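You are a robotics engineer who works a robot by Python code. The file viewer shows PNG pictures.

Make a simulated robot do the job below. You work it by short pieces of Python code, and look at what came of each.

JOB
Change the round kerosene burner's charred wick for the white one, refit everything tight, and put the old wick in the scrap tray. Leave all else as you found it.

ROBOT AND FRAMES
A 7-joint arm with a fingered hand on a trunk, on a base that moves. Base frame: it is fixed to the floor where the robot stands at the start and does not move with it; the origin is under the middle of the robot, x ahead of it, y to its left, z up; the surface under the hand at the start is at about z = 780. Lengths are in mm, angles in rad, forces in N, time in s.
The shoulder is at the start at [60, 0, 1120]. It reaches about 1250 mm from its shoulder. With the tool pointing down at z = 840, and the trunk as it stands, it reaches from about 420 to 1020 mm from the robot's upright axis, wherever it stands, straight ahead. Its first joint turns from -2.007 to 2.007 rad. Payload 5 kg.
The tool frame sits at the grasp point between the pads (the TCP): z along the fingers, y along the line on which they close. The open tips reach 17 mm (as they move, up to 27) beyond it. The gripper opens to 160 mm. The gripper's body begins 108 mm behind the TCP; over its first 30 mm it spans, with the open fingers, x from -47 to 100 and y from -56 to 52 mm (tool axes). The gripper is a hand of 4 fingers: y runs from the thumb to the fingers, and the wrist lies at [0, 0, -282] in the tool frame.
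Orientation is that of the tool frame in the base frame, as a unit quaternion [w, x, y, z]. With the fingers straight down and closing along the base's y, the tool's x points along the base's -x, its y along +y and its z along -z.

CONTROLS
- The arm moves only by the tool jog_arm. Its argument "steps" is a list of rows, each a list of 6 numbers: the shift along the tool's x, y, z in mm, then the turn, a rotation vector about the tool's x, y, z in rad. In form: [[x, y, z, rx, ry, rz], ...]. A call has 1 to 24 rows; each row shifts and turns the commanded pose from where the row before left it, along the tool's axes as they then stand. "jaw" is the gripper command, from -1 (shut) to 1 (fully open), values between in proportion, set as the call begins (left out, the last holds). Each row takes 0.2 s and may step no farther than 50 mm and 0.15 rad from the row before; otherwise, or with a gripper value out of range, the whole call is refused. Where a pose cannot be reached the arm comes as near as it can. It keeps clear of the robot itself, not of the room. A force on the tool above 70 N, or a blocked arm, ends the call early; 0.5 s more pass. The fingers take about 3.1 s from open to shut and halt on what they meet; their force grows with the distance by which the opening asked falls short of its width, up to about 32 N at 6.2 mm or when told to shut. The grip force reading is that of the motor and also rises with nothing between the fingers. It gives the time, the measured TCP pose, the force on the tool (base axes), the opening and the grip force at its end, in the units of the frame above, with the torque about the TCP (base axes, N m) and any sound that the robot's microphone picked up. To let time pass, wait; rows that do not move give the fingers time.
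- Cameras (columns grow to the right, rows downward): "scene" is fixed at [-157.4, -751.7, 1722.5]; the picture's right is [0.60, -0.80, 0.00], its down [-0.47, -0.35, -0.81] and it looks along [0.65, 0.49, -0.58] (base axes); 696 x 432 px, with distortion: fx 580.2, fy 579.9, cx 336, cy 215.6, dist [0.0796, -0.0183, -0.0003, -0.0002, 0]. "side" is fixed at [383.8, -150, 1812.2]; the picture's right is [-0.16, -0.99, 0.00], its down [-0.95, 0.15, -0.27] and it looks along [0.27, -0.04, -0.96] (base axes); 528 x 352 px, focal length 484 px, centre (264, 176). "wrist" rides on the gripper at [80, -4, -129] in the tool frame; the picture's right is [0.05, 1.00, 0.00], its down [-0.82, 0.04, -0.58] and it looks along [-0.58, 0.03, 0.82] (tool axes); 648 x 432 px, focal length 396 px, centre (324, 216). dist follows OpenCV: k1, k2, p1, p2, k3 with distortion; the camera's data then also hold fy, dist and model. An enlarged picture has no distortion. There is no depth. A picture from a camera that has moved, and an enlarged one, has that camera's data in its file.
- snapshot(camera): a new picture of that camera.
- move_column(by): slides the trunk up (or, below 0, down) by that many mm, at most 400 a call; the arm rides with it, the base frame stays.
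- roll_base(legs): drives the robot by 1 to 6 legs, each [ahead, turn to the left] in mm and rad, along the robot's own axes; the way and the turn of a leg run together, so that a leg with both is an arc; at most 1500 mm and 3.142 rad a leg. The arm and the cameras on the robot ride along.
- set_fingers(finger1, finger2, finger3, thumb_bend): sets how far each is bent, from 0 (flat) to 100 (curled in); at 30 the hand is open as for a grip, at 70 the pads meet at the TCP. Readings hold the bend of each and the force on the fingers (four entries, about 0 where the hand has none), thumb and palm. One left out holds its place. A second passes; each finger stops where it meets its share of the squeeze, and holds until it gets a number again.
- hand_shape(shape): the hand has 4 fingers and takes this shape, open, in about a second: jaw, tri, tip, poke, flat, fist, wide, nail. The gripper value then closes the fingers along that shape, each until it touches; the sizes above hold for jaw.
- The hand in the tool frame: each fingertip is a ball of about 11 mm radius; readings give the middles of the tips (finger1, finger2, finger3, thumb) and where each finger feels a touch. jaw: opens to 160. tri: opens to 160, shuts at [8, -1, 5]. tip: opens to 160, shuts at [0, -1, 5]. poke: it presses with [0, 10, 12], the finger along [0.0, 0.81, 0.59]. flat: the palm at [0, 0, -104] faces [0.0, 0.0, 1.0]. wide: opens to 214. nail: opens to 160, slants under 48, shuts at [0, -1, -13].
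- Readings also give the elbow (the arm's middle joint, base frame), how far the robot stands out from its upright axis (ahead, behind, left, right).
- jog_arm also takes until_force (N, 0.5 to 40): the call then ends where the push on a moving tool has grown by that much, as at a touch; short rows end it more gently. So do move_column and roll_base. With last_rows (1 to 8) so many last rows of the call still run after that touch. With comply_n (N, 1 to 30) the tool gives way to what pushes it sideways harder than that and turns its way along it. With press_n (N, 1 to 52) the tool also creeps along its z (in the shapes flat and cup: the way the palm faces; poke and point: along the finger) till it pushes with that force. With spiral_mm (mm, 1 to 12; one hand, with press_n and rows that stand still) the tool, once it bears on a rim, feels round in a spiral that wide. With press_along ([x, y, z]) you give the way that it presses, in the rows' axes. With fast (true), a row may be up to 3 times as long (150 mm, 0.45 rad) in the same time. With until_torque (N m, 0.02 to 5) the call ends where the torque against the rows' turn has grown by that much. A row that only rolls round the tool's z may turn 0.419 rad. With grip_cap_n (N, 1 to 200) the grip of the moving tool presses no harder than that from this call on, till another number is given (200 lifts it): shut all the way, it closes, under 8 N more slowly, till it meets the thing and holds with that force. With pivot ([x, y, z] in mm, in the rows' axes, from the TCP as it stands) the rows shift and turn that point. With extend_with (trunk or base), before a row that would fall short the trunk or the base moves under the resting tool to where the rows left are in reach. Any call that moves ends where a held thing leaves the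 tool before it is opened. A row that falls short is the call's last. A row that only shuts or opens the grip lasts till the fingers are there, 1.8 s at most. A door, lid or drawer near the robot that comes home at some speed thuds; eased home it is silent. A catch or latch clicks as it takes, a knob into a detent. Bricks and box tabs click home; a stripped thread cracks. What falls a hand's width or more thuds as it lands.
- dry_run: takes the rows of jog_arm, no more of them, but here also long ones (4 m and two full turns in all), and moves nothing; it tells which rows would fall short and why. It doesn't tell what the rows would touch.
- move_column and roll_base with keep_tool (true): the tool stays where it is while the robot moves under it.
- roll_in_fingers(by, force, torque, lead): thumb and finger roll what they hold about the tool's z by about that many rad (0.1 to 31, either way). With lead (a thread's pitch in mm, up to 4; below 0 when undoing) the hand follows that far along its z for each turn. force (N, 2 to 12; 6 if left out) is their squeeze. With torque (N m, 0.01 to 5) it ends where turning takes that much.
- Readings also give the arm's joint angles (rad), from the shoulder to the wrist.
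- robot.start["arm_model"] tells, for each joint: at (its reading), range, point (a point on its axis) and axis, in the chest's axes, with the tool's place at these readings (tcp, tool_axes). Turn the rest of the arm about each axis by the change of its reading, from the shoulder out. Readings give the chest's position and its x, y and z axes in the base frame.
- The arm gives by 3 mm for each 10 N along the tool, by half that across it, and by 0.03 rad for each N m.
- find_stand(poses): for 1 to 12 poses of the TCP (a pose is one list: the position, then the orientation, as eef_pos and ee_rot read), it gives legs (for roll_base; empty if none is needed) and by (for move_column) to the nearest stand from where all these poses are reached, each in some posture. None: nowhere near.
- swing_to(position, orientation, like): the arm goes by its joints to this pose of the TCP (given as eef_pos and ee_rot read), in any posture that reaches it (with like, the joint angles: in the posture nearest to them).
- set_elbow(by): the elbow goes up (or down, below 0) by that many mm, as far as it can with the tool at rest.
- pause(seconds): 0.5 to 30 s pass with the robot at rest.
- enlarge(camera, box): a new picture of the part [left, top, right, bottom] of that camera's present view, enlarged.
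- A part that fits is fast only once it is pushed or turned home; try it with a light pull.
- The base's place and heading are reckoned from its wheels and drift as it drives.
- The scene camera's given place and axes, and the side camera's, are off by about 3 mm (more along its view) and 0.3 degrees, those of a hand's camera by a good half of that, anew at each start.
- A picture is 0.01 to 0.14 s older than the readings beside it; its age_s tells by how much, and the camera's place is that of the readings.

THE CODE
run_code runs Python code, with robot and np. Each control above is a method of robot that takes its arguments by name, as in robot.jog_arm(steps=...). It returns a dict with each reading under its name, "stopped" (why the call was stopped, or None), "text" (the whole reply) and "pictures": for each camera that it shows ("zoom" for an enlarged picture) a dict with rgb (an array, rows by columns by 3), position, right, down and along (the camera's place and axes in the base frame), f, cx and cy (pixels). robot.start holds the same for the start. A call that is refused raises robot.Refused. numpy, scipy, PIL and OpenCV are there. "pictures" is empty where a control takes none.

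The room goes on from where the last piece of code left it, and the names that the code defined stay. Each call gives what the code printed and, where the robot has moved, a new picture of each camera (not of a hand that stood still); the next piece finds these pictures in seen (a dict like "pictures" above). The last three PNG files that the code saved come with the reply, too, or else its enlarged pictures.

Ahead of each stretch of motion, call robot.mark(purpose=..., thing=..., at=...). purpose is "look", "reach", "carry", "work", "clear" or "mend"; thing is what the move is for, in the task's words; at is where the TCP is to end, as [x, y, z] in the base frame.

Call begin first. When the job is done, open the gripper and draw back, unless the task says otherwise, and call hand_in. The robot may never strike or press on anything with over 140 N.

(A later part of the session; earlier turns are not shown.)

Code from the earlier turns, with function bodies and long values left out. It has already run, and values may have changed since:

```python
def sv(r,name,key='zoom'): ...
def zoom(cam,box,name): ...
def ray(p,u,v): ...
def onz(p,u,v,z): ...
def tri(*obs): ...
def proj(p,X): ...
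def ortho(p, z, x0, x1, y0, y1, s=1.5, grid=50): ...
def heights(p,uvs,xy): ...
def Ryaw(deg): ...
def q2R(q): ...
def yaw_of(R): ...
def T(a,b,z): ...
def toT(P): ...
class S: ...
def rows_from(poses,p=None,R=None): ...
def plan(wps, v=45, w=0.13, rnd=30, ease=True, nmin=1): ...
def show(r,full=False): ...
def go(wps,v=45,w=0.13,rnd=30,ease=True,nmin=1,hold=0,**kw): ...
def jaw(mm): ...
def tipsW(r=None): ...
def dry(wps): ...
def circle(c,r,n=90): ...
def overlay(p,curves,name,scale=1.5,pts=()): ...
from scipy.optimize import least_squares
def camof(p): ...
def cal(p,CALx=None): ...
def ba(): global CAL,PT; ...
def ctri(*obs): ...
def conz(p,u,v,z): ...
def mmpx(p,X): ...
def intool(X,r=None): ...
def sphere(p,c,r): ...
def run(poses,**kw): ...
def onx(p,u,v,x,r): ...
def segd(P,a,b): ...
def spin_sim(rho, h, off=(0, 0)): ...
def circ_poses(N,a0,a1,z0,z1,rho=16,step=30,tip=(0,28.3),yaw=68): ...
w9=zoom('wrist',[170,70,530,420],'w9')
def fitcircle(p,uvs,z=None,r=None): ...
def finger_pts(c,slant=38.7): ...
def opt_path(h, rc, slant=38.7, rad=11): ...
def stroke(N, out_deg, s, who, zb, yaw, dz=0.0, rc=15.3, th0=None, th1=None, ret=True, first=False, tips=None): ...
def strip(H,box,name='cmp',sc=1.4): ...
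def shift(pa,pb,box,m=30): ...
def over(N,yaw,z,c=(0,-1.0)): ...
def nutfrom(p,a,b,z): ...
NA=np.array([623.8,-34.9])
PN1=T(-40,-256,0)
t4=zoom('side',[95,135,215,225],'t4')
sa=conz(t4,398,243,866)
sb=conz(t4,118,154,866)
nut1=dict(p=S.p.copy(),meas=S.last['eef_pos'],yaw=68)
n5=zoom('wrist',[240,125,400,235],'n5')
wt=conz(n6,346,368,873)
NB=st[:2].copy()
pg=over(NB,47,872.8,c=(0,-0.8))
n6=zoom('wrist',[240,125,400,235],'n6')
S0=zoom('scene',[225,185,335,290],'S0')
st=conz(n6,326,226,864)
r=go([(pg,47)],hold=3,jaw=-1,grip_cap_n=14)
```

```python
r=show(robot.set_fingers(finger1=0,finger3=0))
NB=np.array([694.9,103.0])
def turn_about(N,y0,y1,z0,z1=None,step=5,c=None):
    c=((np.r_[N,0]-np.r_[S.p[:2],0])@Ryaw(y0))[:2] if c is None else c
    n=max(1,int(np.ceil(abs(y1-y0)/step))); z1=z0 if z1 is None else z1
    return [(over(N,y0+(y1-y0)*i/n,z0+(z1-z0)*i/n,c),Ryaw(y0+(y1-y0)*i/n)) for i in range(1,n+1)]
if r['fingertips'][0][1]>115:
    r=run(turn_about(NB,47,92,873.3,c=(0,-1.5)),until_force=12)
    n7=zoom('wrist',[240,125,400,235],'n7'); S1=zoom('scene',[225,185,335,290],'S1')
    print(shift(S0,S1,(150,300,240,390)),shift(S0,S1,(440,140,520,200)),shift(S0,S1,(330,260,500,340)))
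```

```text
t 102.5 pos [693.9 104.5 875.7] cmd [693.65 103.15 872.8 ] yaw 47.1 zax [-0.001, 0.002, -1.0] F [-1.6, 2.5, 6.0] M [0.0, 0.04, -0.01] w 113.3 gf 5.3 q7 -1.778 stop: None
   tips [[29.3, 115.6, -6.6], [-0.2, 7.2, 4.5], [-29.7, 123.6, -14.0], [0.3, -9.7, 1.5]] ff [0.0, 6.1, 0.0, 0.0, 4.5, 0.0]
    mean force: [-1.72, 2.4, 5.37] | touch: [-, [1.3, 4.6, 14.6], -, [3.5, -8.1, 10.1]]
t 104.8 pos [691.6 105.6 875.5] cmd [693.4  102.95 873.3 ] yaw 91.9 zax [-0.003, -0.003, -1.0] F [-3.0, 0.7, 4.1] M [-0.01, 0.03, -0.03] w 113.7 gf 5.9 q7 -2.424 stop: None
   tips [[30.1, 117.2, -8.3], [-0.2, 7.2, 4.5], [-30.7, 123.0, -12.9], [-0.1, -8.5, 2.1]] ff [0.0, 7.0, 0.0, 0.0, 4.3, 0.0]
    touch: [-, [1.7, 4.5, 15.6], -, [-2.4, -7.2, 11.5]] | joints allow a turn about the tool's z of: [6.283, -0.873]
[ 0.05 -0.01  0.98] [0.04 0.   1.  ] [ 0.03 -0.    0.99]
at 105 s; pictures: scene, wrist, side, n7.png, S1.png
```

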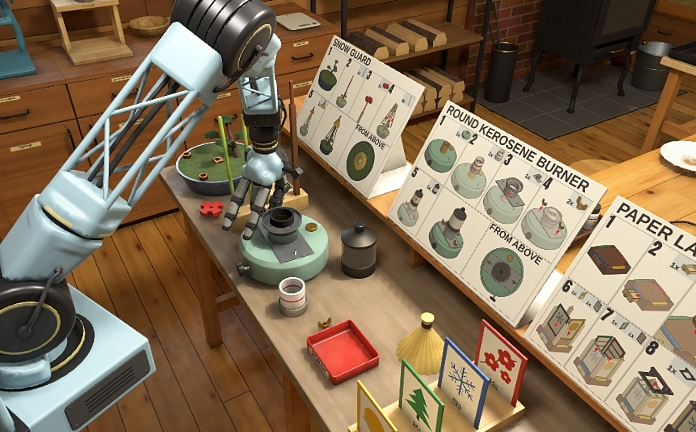

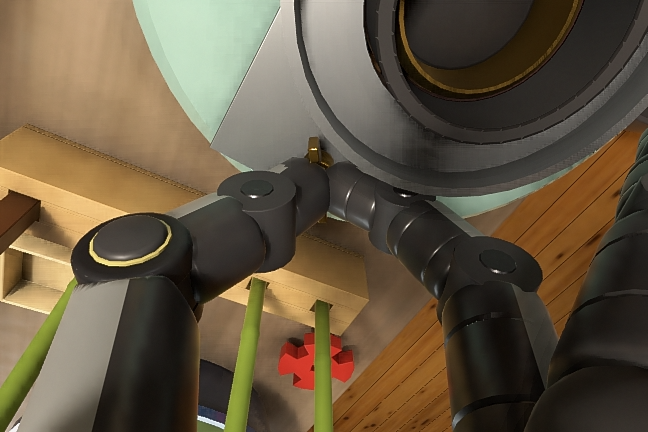

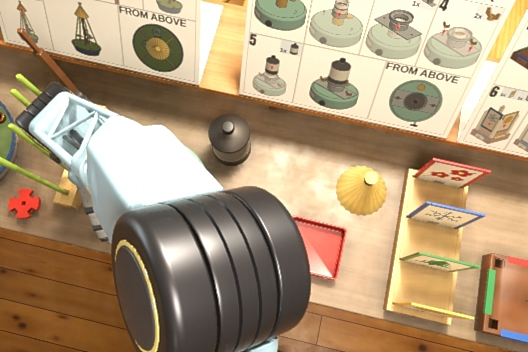

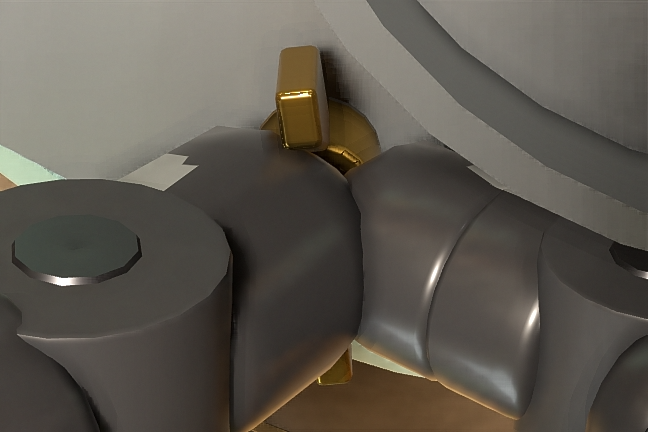

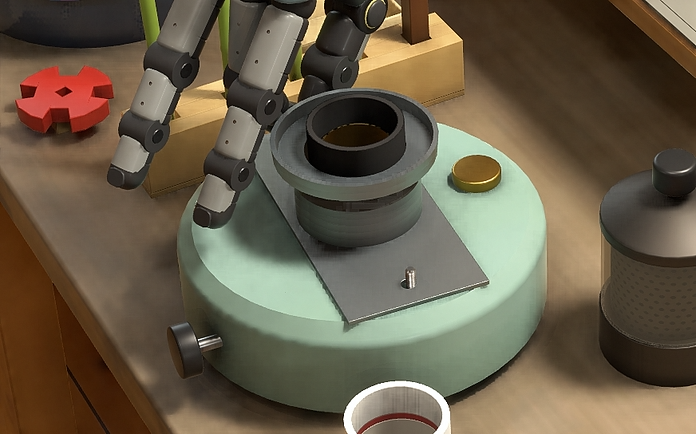

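```python
r=go([(S.p+[0,0,14],92),(over(NB,62,899),62)],v=8,w=0.11,rnd=4,jaw=jaw(34))
n6=zoom('wrist',[240,95,400,205],'n6')
```

```text
t 106.8 pos [693.  103.5 899.7] cmd [694.02 103.47 899.  ] yaw 61.8 zax [-0.002, -0.001, -1.0] F [0.1, 0.2, 0.0] M [0.02, -0.03, 0.0] w 33.2 gf 0.1 q7 -2.011 stop: None
   tips [[30.0, 124.6, -14.6], [0.1, 26.7, 6.9], [-30.0, 123.3, -15.1], [0.5, -29.6, 3.7]] ff [0.1, 0.0, 0.0, 0.0, 0.1, 0.0]
    joints allow a turn about the tool's z of: [6.283, -1.396]
at 107 s; pictures: scene, wrist, side, n6.png
```

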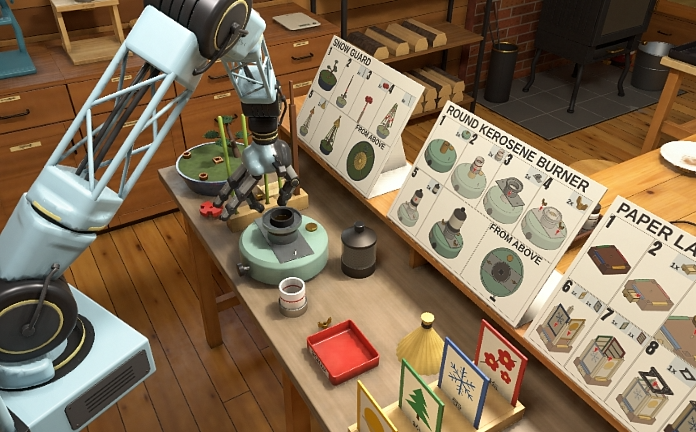

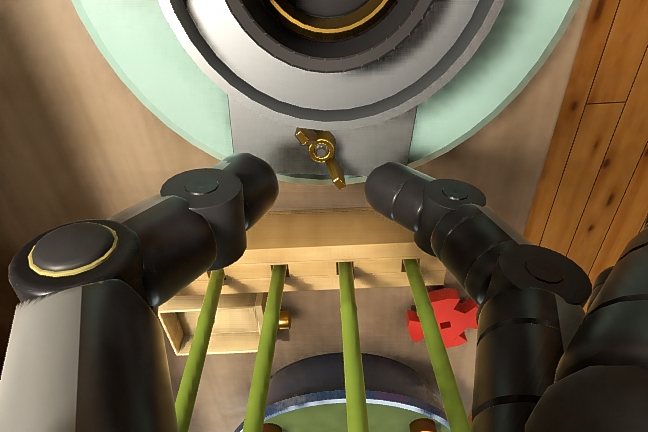

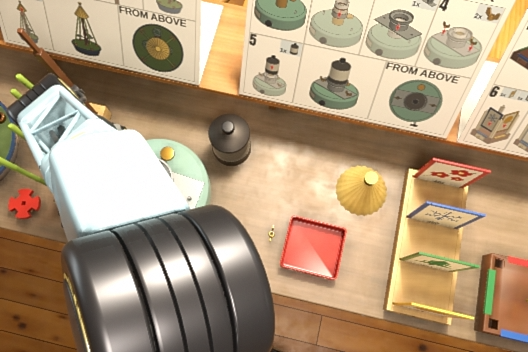

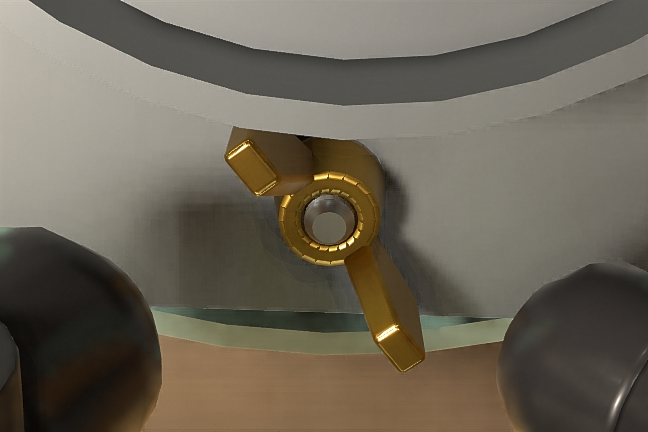

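```python
st=conz(n6,328,226,864); print(st,intool(st)); m,ang=nutfrom(n6,(250,168),(400,350),873.1)
NB=(st[:2]+np.array([694.9,103.0]))/2; print(NB)
robot.mark(purpose='work',thing='far wing nut',at=[NB[0],NB[1],885])
poses=stroke(NB,62,1,'t',852.3,62,dz=0.2,th0=ang-62+90)+stroke(NB,62,1,'t',852.6,62,dz=0.5)
r=run(poses,until_force=5)
n7=zoom('wrist',[140,90,340,230],'n7'); S1=zoom('scene',[225,185,335,290],'S1')
print(shift(S0,S1,(150,300,240,390)),shift(S0,S1,(440,140,520,200)),shift(S0,S1,(330,260,500,340)))
```

```text
[693.36 103.74 864.  ] [-0.45 -0.24 35.7 ]
mid [693.38 103.75 873.1 ] tool [-0.45 -0.25 26.6 ] span 28.08 angle 100.8
[694.13 103.37]
t 117.3 pos [660.  124.6 899.7] cmd [660.61 123.61 898.8 ] yaw 62.0 zax [-0.001, -0.003, -1.0] F [-0.3, 1.1, 0.6] M [-0.01, 0.02, 0.02] w 32.1 gf 0.1 q7 -1.96 stop: None
   tips [[30.0, 124.6, -14.6], [0.1, 26.7, 6.9], [-30.0, 123.3, -15.1], [0.5, -29.6, 3.7]] ff [0.0, 0.0, 0.1, 0.1, 0.0, 0.0]
    joints allow a turn about the tool's z of: [6.283, -1.396]
[ 0.01 -0.01  0.99] [ 0.01 -0.    1.  ] [ 0.01 -0.01  1.  ]
at 117 s; pictures: scene, wrist, side, n7.png, S1.png
```

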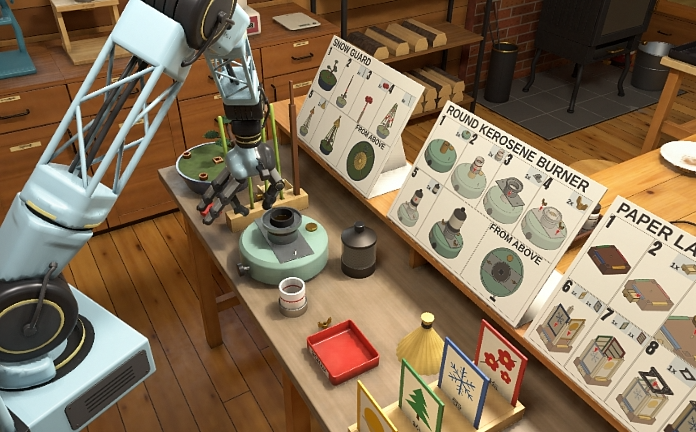

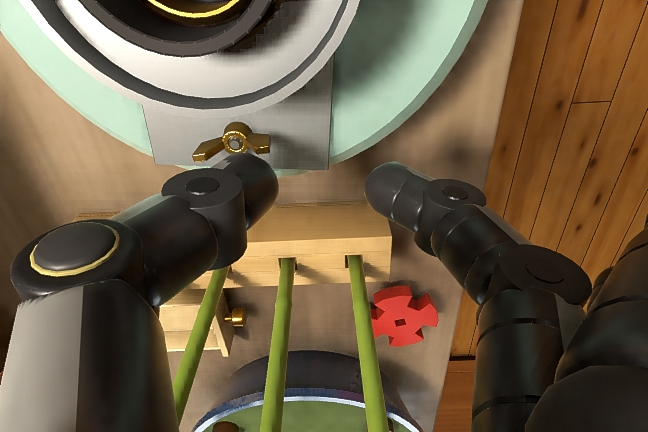

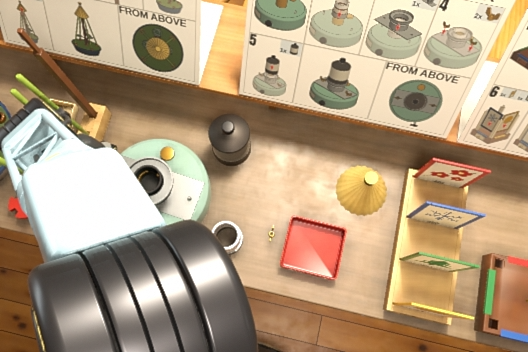

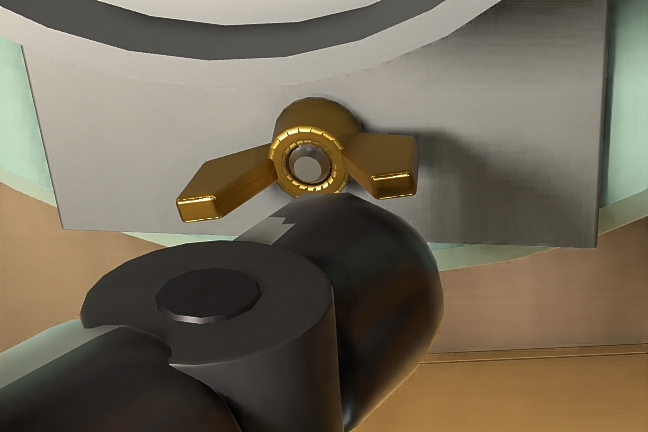

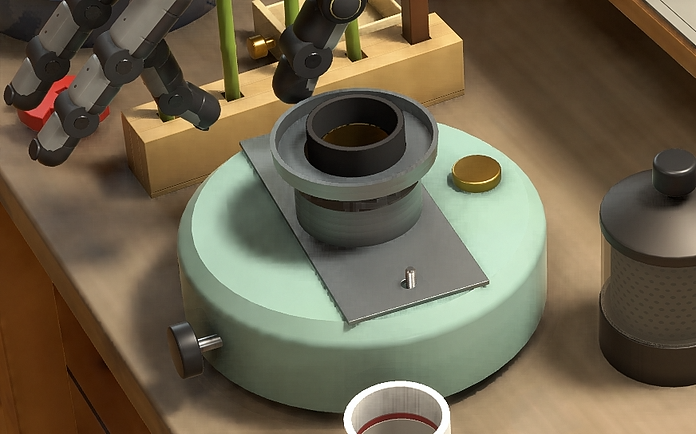

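```python
m,ang=nutfrom(n7,(199,209),(395,184),873.9); print(conz(n7,306,168,864))
HB=[n7]; upB=0.8
def burner_shift():
    S1=zoom('scene',[225,185,335,290],'S1'); d=np.array([shift(S0,S1,(150,300,240,390)),shift(S0,S1,(440,140,520,200))]); print('burner px',d.ravel()); return np.abs(d[:,:2]).max()
if 160<ang<182:
  for n in (2,2,2,1):
    poses=[]
    for j in range(n):
        poses+=stroke(NB,62,1,'t',852.3+upB,62,dz=0.5,th0=ang-152+0,th1=202); upB+=0.5
    r=run(poses); b=burner_shift(); HB.append(zoom('wrist',[140,90,340,230],'n7'))
    if r['stopped'] or b>3: break
strip(HB,(160,80,440,240),sc=0.95); print(upB)
```

```text
mid [694.01 102.77 873.9 ] tool [  3.24 -40.26  25.84] span 28.03 angle 162.5
[694.59 102.8  864.  ]
t 122.2 pos [659.3 123.7 900.7] cmd [660.61 123.61 899.8 ] yaw 62.0 zax [-0.001, -0.003, -1.0] F [0.4, -0.4, 0.8] M [0.01, -0.01, -0.03] w 33.0 gf 0.0 q7 -1.963 stop: None
   tips [[30.0, 124.6, -14.6], [0.1, 26.7, 6.9], [-30.0, 123.3, -15.1], [0.2, -28.6, 4.0]] ff [0.1, 0.0, 0.1, 0.1, 0.1, 0.0]
    joints allow a turn about the tool's z of: [6.283, -1.396]
burner px [ 0.01 -0.01  0.99  0.01  0.    1.  ]
t 127.1 pos [660.1 123.5 901.2] cmd [661.35 122.88 901.1 ] yaw 62.0 zax [-0.001, -0.003, -1.0] F [-0.3, -0.4, -0.3] M [-0.02, 0.02, 0.03] w 33.0 gf 0.0 q7 -1.969 stop: None
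   tips [[30.0, 124.6, -14.6], [0.1, 26.7, 6.9], [-30.0, 123.3, -15.1], [0.2, -28.6, 4.0]] ff [0.0, 0.0, 0.0, 0.0, 0.0, 0.1]
    joints allow a turn about the tool's z of: [6.283, -1.396]
burner px [ 0.01 -0.    0.99 -0.01 -0.    1.  ]
t 132.0 pos [660.6 122.9 904.2] cmd [661.35 122.88 902.1 ] yaw 62.0 zax [-0.002, -0.001, -1.0] F [0.2, 0.2, 0.0] M [-0.01, 0.01, 0.03] w 32.4 gf 0.1 q7 -1.96 stop: None
   tips [[30.0, 124.6, -14.6], [0.1, 26.7, 6.9], [-30.0, 123.3, -15.1], [0.2, -28.6, 4.0]] ff [0.0, 0.0, 0.1, 0.1, 0.0, 0.0]
    joints allow a turn about the tool's z of: [6.283, -1.396]
burner px [ 0.01  0.    0.99 -0.02 -0.    1.  ]
t 134.7 pos [661.3 123.3 904.5] cmd [661.35 122.88 902.6 ] yaw 62.0 zax [0.001, -0.002, -1.0] F [0.5, 0.0, -0.5] M [-0.02, 0.0, 0.01] w 32.9 gf 0.0 q7 -1.963 stop: None
   tips [[30.0, 124.6, -14.6], [0.1, 26.7, 6.9], [-30.0, 123.3, -15.1], [0.4, -29.6, 4.6]] ff [0.0, 0.0, 0.0, 0.0, 0.1, 0.0]
    joints allow a turn about the tool's z of: [6.283, -1.396]
burner px [ 0.01  0.    0.99 -0.01 -0.01  1.  ]
4.3
at 135 s; pictures: scene, wrist, side, S1.png, n7.png, cmp.png
```

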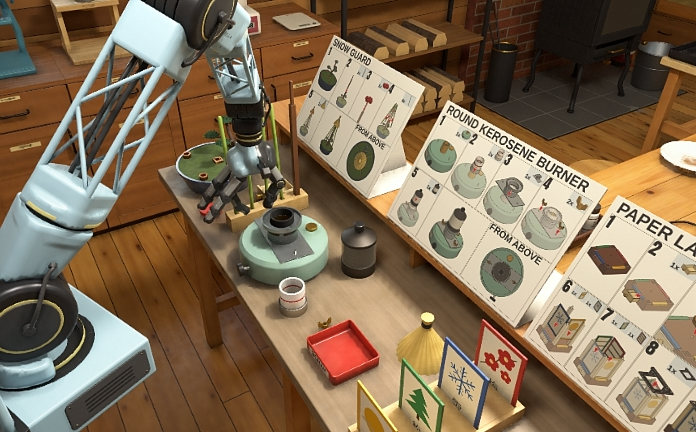

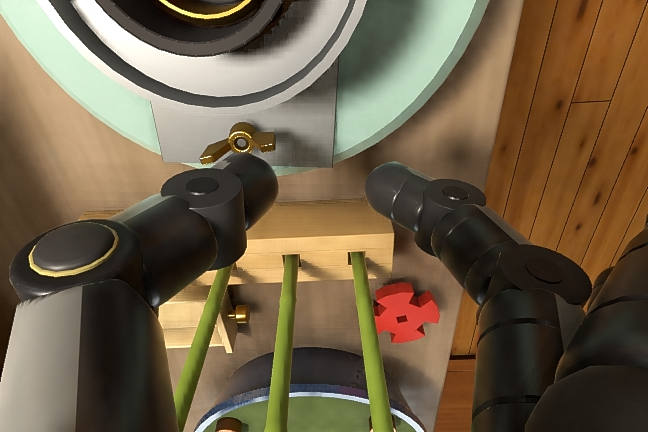

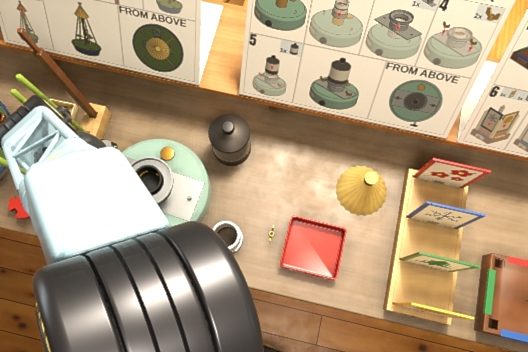

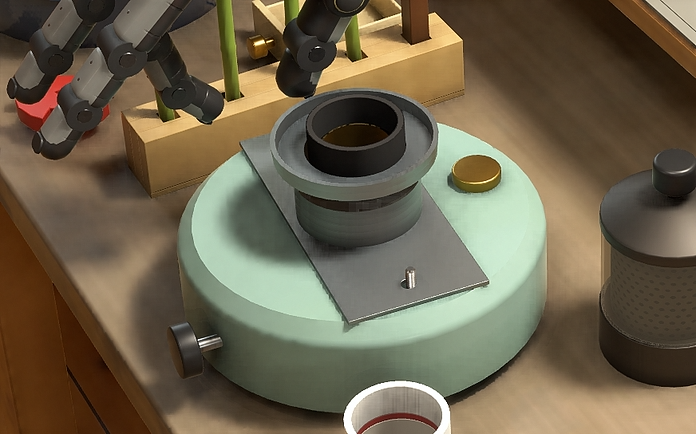

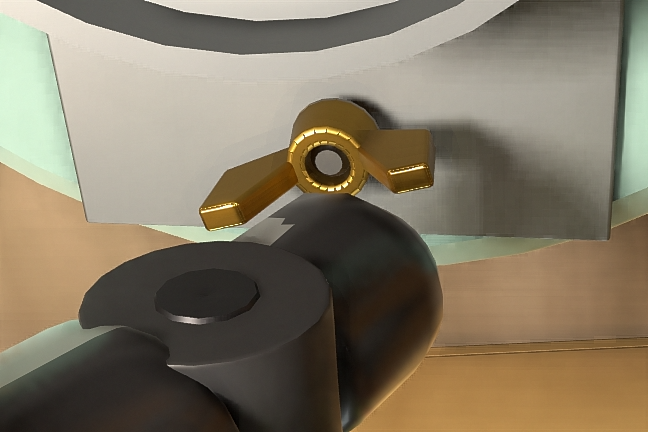

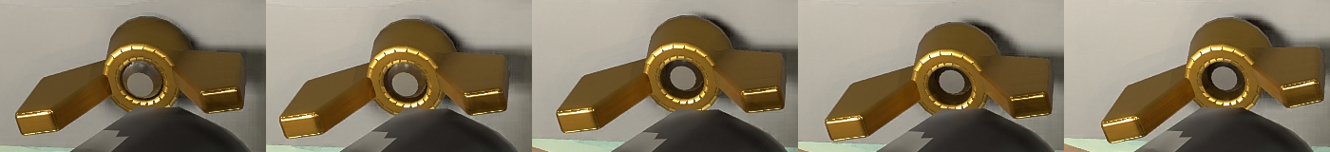

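```python
n7=HB[-1]; m,ang=nutfrom(n7,(223,217),(410,178),877.3); print(conz(n7,328,162,864))
yB=ang-90
robot.mark(purpose='reach',thing='far wing nut',at=[NB[0],NB[1],877])
r=go([(over(NB,yB,895),yB)],v=12,hold=1,jaw=jaw(47))
n6=zoom('wrist',[240,100,400,210],'n6')
```

```text
mid [693.44 102.14 877.3 ] tool [  3.57 -38.26  27.27] span 27.59 angle 167.2
[694.22 102.52 864.  ]
t 136.2 pos [691.9 103.6 896.8] cmd [693.16 103.59 895.  ] yaw 77.2 zax [-0.001, 0.002, -1.0] F [0.4, 0.2, -0.8] M [0.0, -0.03, 0.02] w 45.4 gf 0.1 q7 -2.231 stop: None
   tips [[30.0, 124.6, -14.6], [0.5, 34.5, 7.2], [-30.0, 123.3, -15.1], [-0.8, -36.2, 4.5]] ff [0.1, 0.1, 0.1, 0.0, 0.0, 0.0]
    joints allow a turn about the tool's z of: [6.283, -1.047]
at 136 s; pictures: scene, wrist, side, n6.png
```

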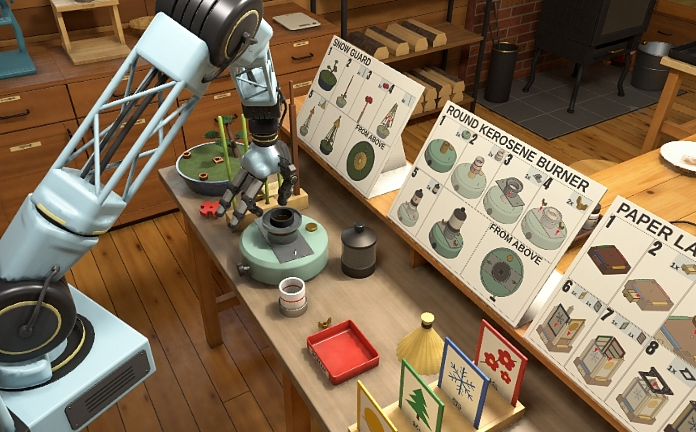

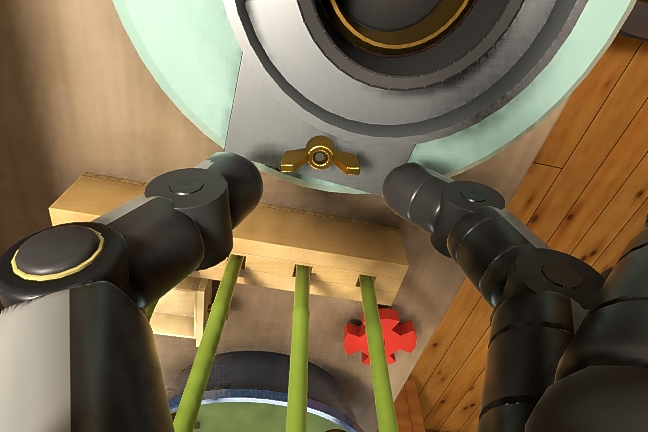

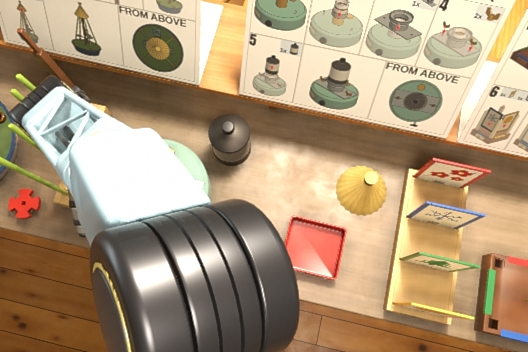

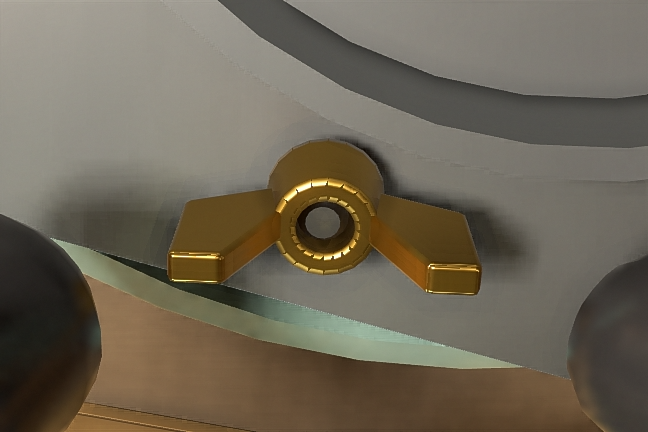

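```python
m,ang=nutfrom(n6,(196,268),(454,280),877.3); st=conz(n6,323,222,864); print(st,intool(st))
d=(q2R(S.last['ee_rot'])@(intool(m)-[0.3,-1.0,0]))[:2]; print(d)
pg=np.r_[S.p[:2]+d,876.2]
r=go([(pg+[0,0,10],yB),(pg,yB)],v=7,rnd=4)
r=go([(pg,yB)],hold=5,jaw=-1,grip_cap_n=9)
n5=zoom('wrist',[240,125,400,235],'n5')
PN2=T(-95,-230,0)
if r['finger forces'][1]>4 and r['grip_width']>24:
    robot.mark(purpose='carry',thing='far wing nut',at=[PN2[0],PN2[1],800])
    r=go([(pg+[0,0,16],yB)],v=2.5,until_force=3)
    n6=zoom('wrist',[240,125,400,235],'n6')
```

```text
mid [693.8  103.52 877.3 ] tool [-0.32 -1.9  19.5 ] span 27.74 angle 166.7
[694.2  104.01 864.  ] [-0.87 -2.21 32.8 ]
[0.99 0.44]
t 137.5 pos [694.6 105.5 878.2] cmd [694.15 104.03 876.2 ] yaw 77.2 zax [-0.001, 0.002, -1.0] F [-0.1, 0.8, -0.4] M [0.0, -0.03, 0.02] w 45.4 gf 0.2 q7 -2.215 stop: None
   tips [[30.0, 124.6, -14.6], [0.5, 34.5, 7.2], [-30.0, 123.3, -15.1], [-0.8, -36.2, 4.5]] ff [0.1, 0.0, 0.0, 0.1, 0.0, 0.0]
    joints allow a turn about the tool's z of: [6.283, -1.047]
t 139.6 pos [694.5 105.7 877.8] cmd [694.15 104.03 876.2 ] yaw 77.2 zax [-0.001, 0.002, -1.0] F [-0.3, -1.0, -0.3] M [0.0, -0.02, -0.04] w 28.2 gf 8.7 q7 -2.215 stop: None
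   tips [[30.5, 99.0, 3.1], [0.3, 23.8, 6.2], [-30.1, 99.9, 3.5], [-0.3, -26.5, 5.1]] ff [0.0, 9.2, 0.0, 0.1, 8.6, 0.1]
    mean force: [-0.24, 0.2, 0.26] | touch: [-, [-0.2, 16.0, 6.4], -, [0.3, -17.7, 3.4]] | joints allow a turn about the tool's z of: [6.283, -1.047]
t 141.6 pos [693.6 104.9 893.3] cmd [694.15 104.03 892.2 ] yaw 77.2 zax [0.0, 0.003, -1.0] F [0.4, 0.0, -0.2] M [0.01, -0.03, -0.02] w 28.2 gf 8.5 q7 -2.227 stop: None
   tips [[30.5, 99.0, 3.1], [0.3, 23.8, 6.2], [-30.6, 99.0, 3.7], [-0.3, -26.5, 5.1]] ff [0.1, 8.9, 0.0, 0.0, 8.9, 0.0]
    touch: [-, [0.0, 16.2, 5.9], -, [-0.3, -17.6, 3.5]] | joints allow a turn about the tool's z of: [6.283, -1.047]
at 142 s; pictures: scene, wrist, side, n5.png, n6.png
```

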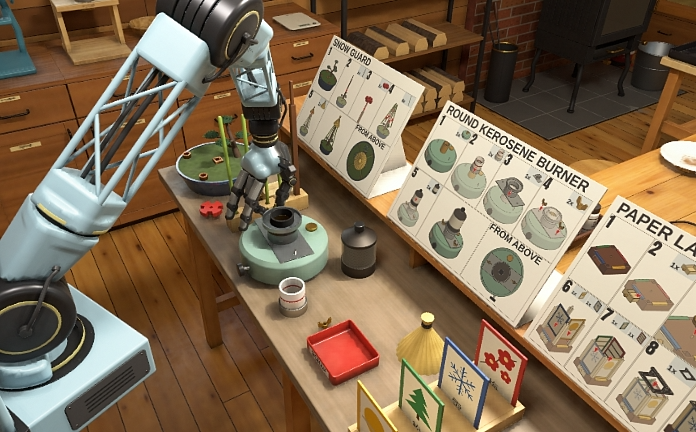

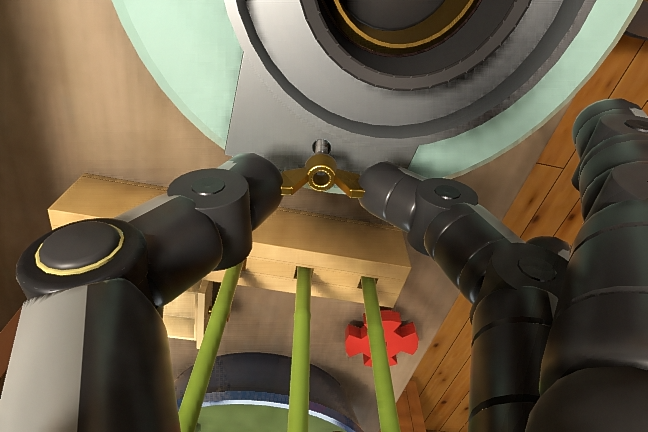

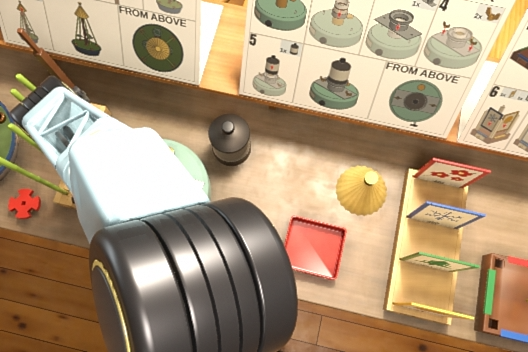

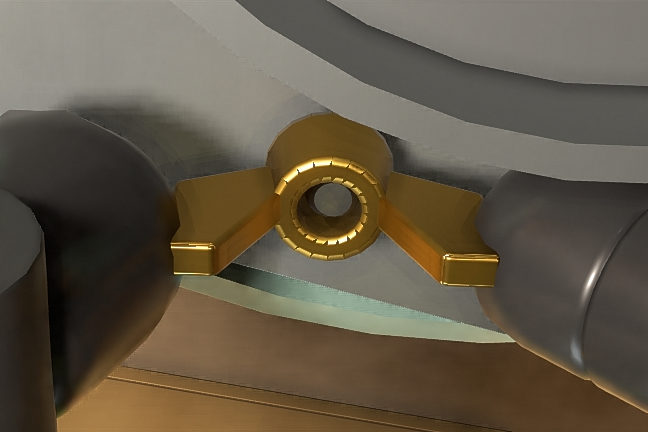

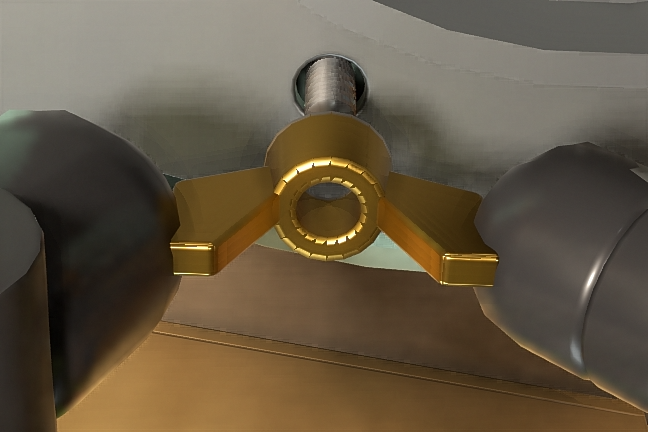

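```python
r=go([(np.r_[S.p[:2],962],74),(T(-45,-90,962),70),(PN2+[0,0,905],68),(PN2+[0,0,808],68)],v=40,rnd=30)
if not r['stopped'] and r['finger forces'][1]>4:
    r=go([(PN2+[0,0,795],68)],v=2,ease=False,until_force=1.8)
n5=zoom('wrist',[240,125,400,235],'n5'); t5=zoom('side',[95,135,215,225],'t5'); S2=zoom('scene',[245,195,325,265],'S2')
```

```text
t 144.8 pos [ 495.3 -144.3  808.6] cmd [ 494.57 -144.47  808.  ] yaw 68.1 zax [-0.003, -0.002, -1.0] F [0.5, 0.7, 0.5] M [0.0, -0.05, -0.03] w 27.8 gf 8.8 q7 -2.325 stop: None
   tips [[30.5, 99.0, 3.1], [0.3, 23.8, 6.2], [-30.6, 99.0, 3.7], [-0.3, -26.5, 5.1]] ff [0.0, 8.7, 0.0, 0.0, 8.5, 0.0]
    touch: [-, [-0.6, 16.7, 5.7], -, [0.3, -16.8, 3.1]] | joints allow a turn about the tool's z of: [6.283, -1.047]
t 146.8 pos [ 493.9 -144.1  799.4] cmd [ 494.57 -144.47  799.4 ] yaw 68.1 zax [-0.005, -0.003, -1.0] F [1.0, 1.0, 0.4] M [0.0, 0.03, 0.02] w 28.0 gf 9.0 q7 -2.3 stop: stopped in row 7: the force on the tool changed by as much as was asked; the commanded pose now lies on the row's line, as far along as the tool got
   tips [[30.5, 99.0, 3.1], [0.3, 23.8, 6.2], [-30.6, 99.0, 3.7], [-0.3, -26.5, 5.1]] ff [0.1, 9.5, 0.0, 0.1, 9.3, 0.0]
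    touch: [-, [0.2, 15.9, 5.7], -, [-0.1, -17.2, 3.0]] | joints allow a turn about the tool's z of: [6.283, -1.047] | stopped in row 7: the force on the tool changed by as much as was asked; the commanded pose now lies on the row's line, as far along as the tool got
at 147 s; pictures: scene, wrist, side, n5.png, t5.png, S2.png
```

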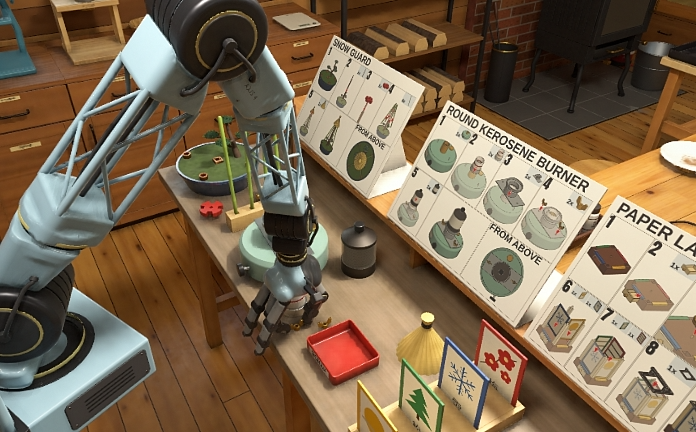

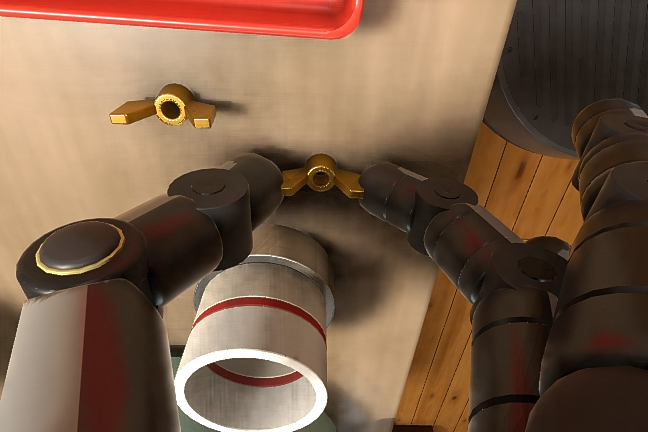

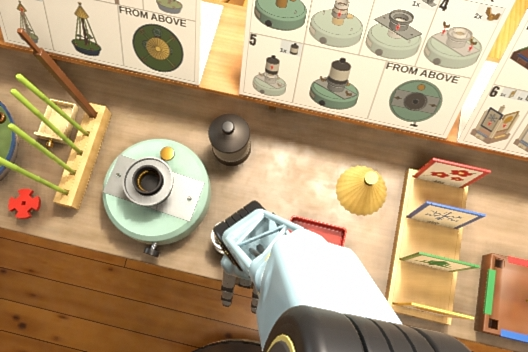

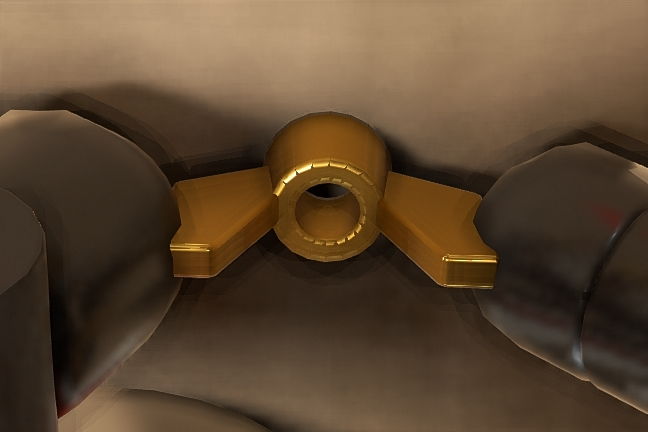

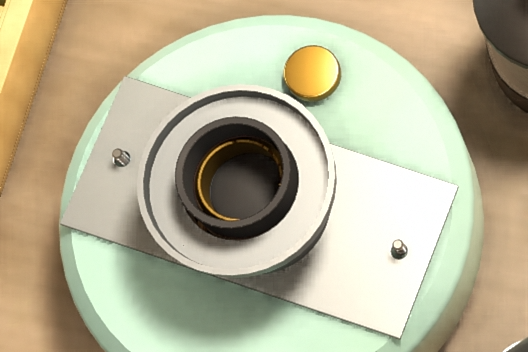

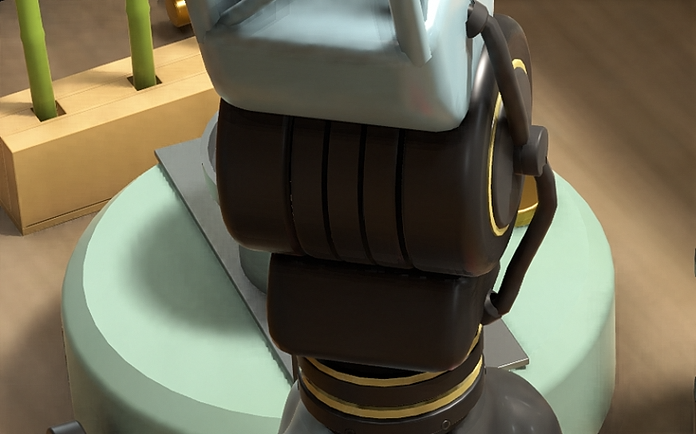

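```python
nut2=dict(p=S.p.copy(),meas=S.last['eef_pos'],yaw=68)
robot.mark(purpose='clear',thing='far wing nut',at=[PN2[0],PN2[1],880])
r=go([(S.p,68)],jaw=jaw(46))
n5=zoom('wrist',[240,125,400,235],'n5'); nut2['pic']=n5; nut2['r']=r
CB=(NA+NB)/2; print(CB)
if r['grip_width']>42:
    robot.mark(purpose='reach',thing='wick cover plate',at=[CB[0],CB[1],904])
    r=go([(PN2+[0,0,905],68),(T(-45,-90,965),64),(np.r_[CB,965],62)],v=40,rnd=30)
    r=show(robot.hand_shape(shape='jaw'))
    c1=zoom('wrist',[180,10,460,250],'c1')
```

```text
t 148.5 pos [ 494.  -144.1  799.2] cmd [ 494.57 -144.47  799.4 ] yaw 68.1 zax [-0.005, -0.003, -1.0] F [0.6, -0.5, 0.6] M [-0.03, 0.03, 0.01] w 44.8 gf 0.1 q7 -2.3 stop: None
   tips [[29.7, 120.5, -12.1], [0.4, 32.4, 6.8], [-30.3, 120.6, -10.6], [-0.2, -35.9, 3.7]] ff [0.0, 0.1, 0.0, 0.1, 0.0, 0.1]
    mean force: [-0.09, -0.16, 0.43] | joints allow a turn about the tool's z of: [6.283, -1.047]
[658.97  34.24]
t 151.2 pos [657.8  34.5 966.1] cmd [658.97  34.24 965.  ] yaw 62.2 zax [-0.005, -0.003, -1.0] F [0.4, -0.2, 0.8] M [-0.01, -0.01, -0.01] w 44.5 gf 0.0 q7 -2.164 stop: None
   tips [[29.9, 122.9, -12.9], [0.4, 32.4, 6.8], [-30.4, 121.3, -12.2], [-0.2, -35.9, 3.7]] ff [0.0, 0.0, 0.1, 0.0, 0.0, 0.0]
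    joints allow a turn about the tool's z of: [6.283, -1.396]
t 152.1 pos [657.8  34.6 965.8] cmd [658.97  34.24 965.  ] yaw 62.2 zax [-0.002, -0.004, -1.0] F [0.2, 0.1, 0.2] M [0.01, 0.0, 0.03] w 159.7 gf 0.2 q7 -2.164 stop: None
   tips [[29.9, 89.5, 7.1], [0.3, 89.4, 6.8], [-30.2, 94.7, 5.8], [0.2, -89.8, 4.5]] ff [0.1, 0.0, 0.0, 0.0, 0.1, 0.0]
at 152 s; pictures: scene, wrist, side, n5.png, c1.png
```

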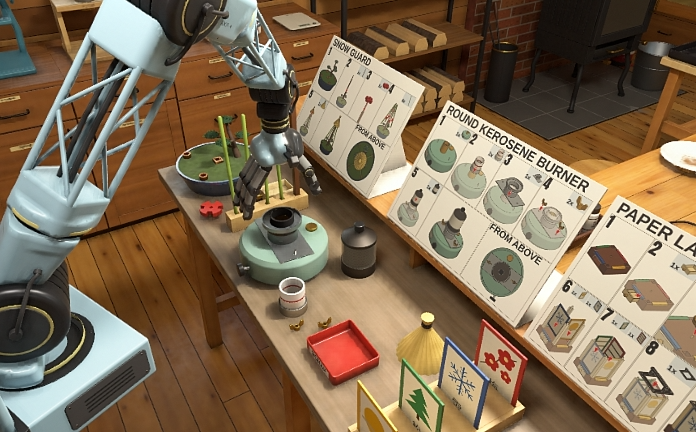

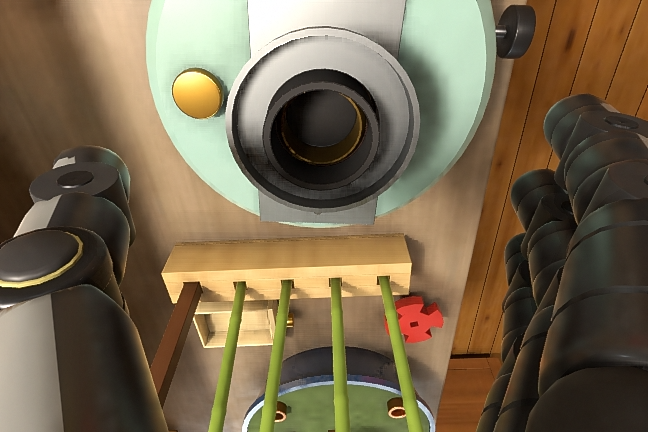

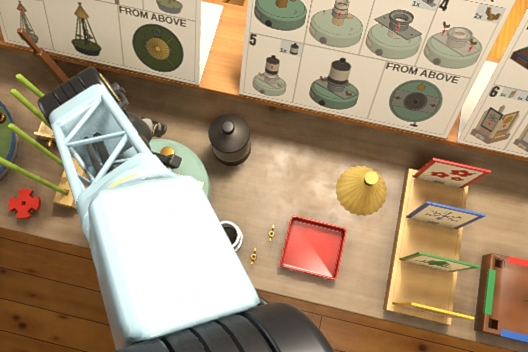

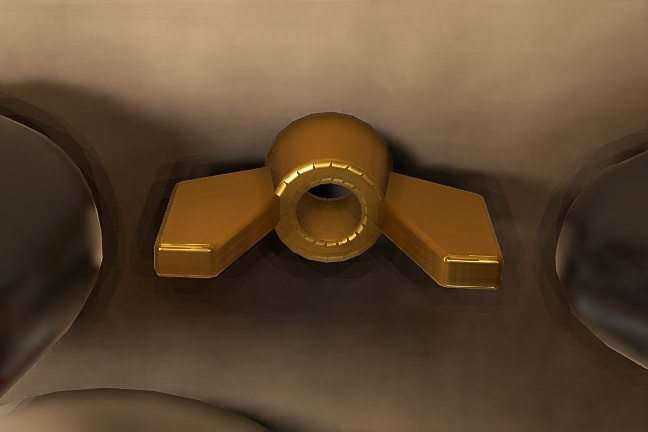

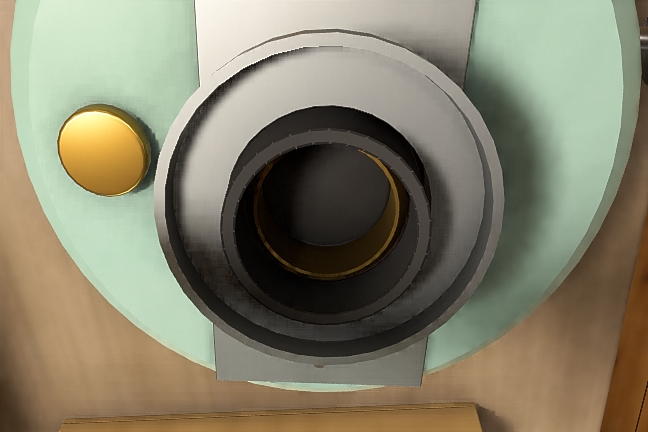

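```python
def fitc(obs,x0,fixz=None,fixr=None):
    def f(x):
        z=x[2] if fixz is None else fixz; rr=x[3] if fixr is None else fixr
        return [np.linalg.norm(conz(p,u,v,z)[:2]-x[:2])-rr for p,uvs in obs for u,v in uvs]+[1e-4*(x[2]-x0[2]),1e-4*(x[3]-x0[3])]
    s=least_squares(f,x0); print(s.x,'res',np.round(s.fun[:-2],1)); return s.x
rim_c1=[(155,197),(504,200),(330,32),(330,365),(205,84),(452,78),(205,318),(452,318)]
rim_w9=[(208,318),(459,322),(335,402),(335,241),(245,374),(420,378)]
fitc([(c1,rim_c1),(w9,rim_w9)],[659,34,903,49.7])
fitc([(c1,rim_c1)],[659,34,903,49.7],fixz=903)
wk_c1=[(221,224),(430,228),(325,128),(325,324)]
fitc([(c1,wk_c1)],[659,34,916,28.5],fixz=916)
overlay(cal(c1),[circle([658.7,34.5,903],49.5),circle([658.7,34.5,916],28.3),circle([658.7,34.5,894],28.3)],'ov')
overlay(cal(w9),[circle([658.7,34.5,903],49.5),circle([658.7,34.5,894],49.5),circle([658.7,34.5,916],28.3),circle([658.7,34.5,852.3],37.5)],'ov2')
```

```text
[658.07  37.54 904.02  49.55] res [ 0.5 -0.4  0.5  0.3  0.3  0.4  1.1 -0.   0.5 -0.5  0.7 -0.9 -2.9  0.5]
[658.68  37.78 903.    50.15] res [-0.3 -0.3  0.2 -0.1 -0.3  0.3  0.4 -0. ]
[658.84  35.3  916.    28.42] res [-0.1 -0.1  0.1  0.1]
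at 152 s; pictures: ov.png, ov2.png
```

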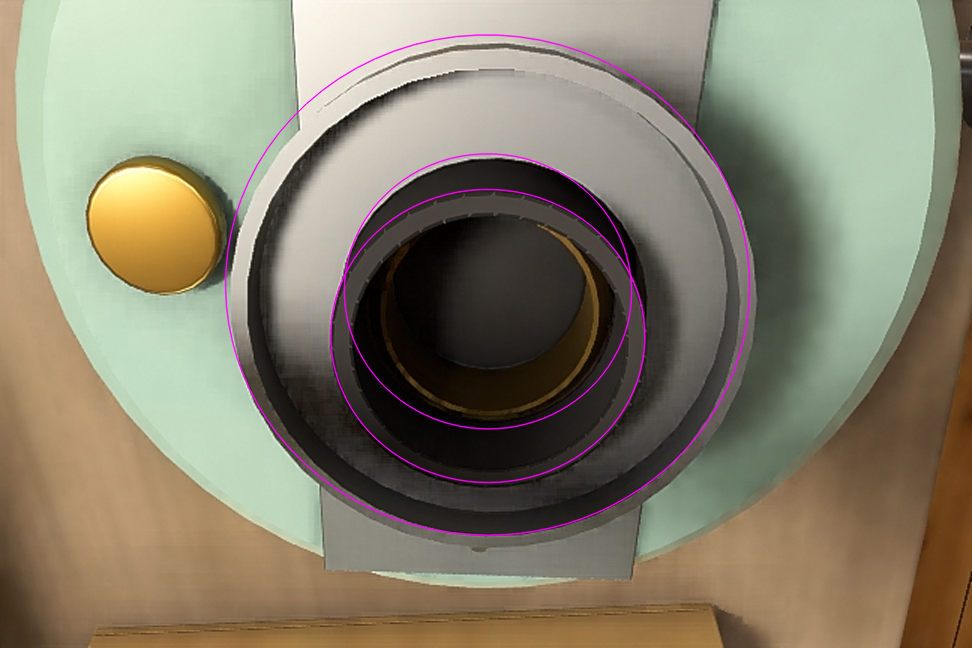

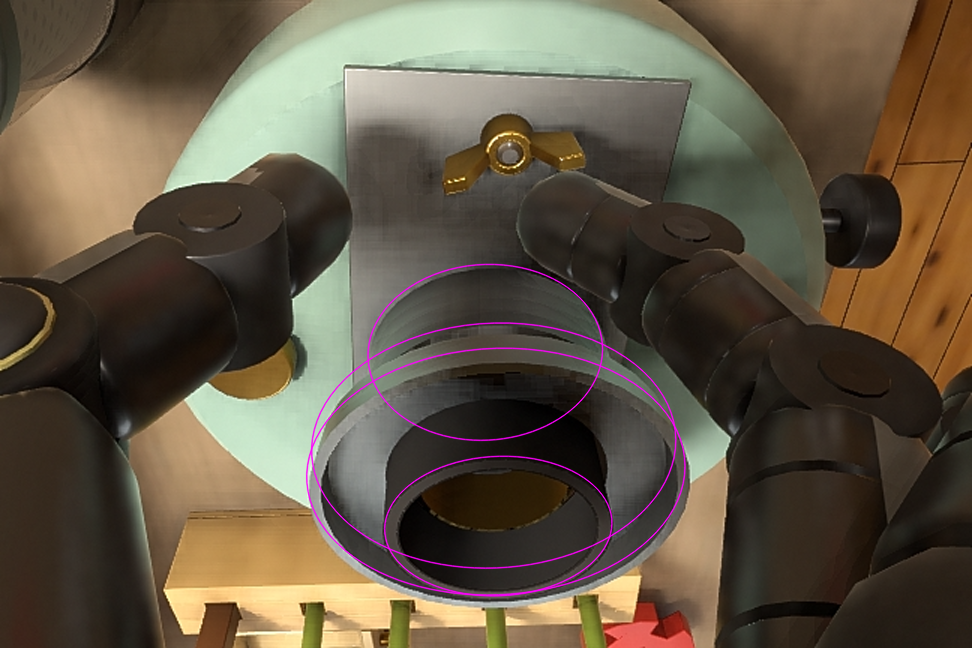

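```python
pg=over([657.9,36.0],62,905.5,c=(0,-0.3))
r=go([(pg,62)],v=12,jaw=jaw(116))
r=go([(pg,62)],hold=6,jaw=-1,grip_cap_n=20)
print(tipsW()); c2=zoom('scene',[235,165,335,280],'c2')
```

```text
t 154.2 pos [657.6  36.1 905.2] cmd [657.64  36.14 905.5 ] yaw 62.2 zax [-0.002, -0.004, -1.0] F [0.6, 0.2, 0.9] M [0.03, 0.0, -0.02] w 115.0 gf 0.0 q7 -2.1 stop: None
   tips [[30.3, 67.8, 5.9], [-0.1, 67.9, 6.3], [-30.4, 67.8, 6.7], [-0.5, -71.8, 4.9]] ff [0.0, 0.0, 0.0, 0.1, 0.0, 0.0]
    joints allow a turn about the tool's z of: [6.283, -1.396]
t 156.8 pos [657.6  36.1 905.2] cmd [657.64  36.14 905.5 ] yaw 62.2 zax [-0.003, -0.002, -1.0] F [0.2, -0.7, 0.7] M [0.02, 0.09, -0.02] w 84.8 gf 20.2 q7 -2.101 stop: None
   tips [[30.8, 46.8, 6.6], [0.3, 55.7, 5.8], [-29.7, 45.6, 6.1], [0.5, -60.4, 3.5]] ff [7.7, 6.5, 7.0, 0.0, 20.7, 0.1]
    mean force: [-0.09, -0.06, 0.03] | touch: [[25.4, 41.4, 7.6], [1.3, 47.9, 6.5], [-25.9, 39.2, 5.5], [0.5, -50.6, 3.6]] | joints allow a turn about the tool's z of: [6.283, -1.396]
[[601.81  30.7  898.8 ]
 [608.19  61.83 899.52]
 [631.12  83.64 899.09]
 [710.77   7.45 901.58]]
at 157 s; pictures: scene, wrist, side, c2.png
```

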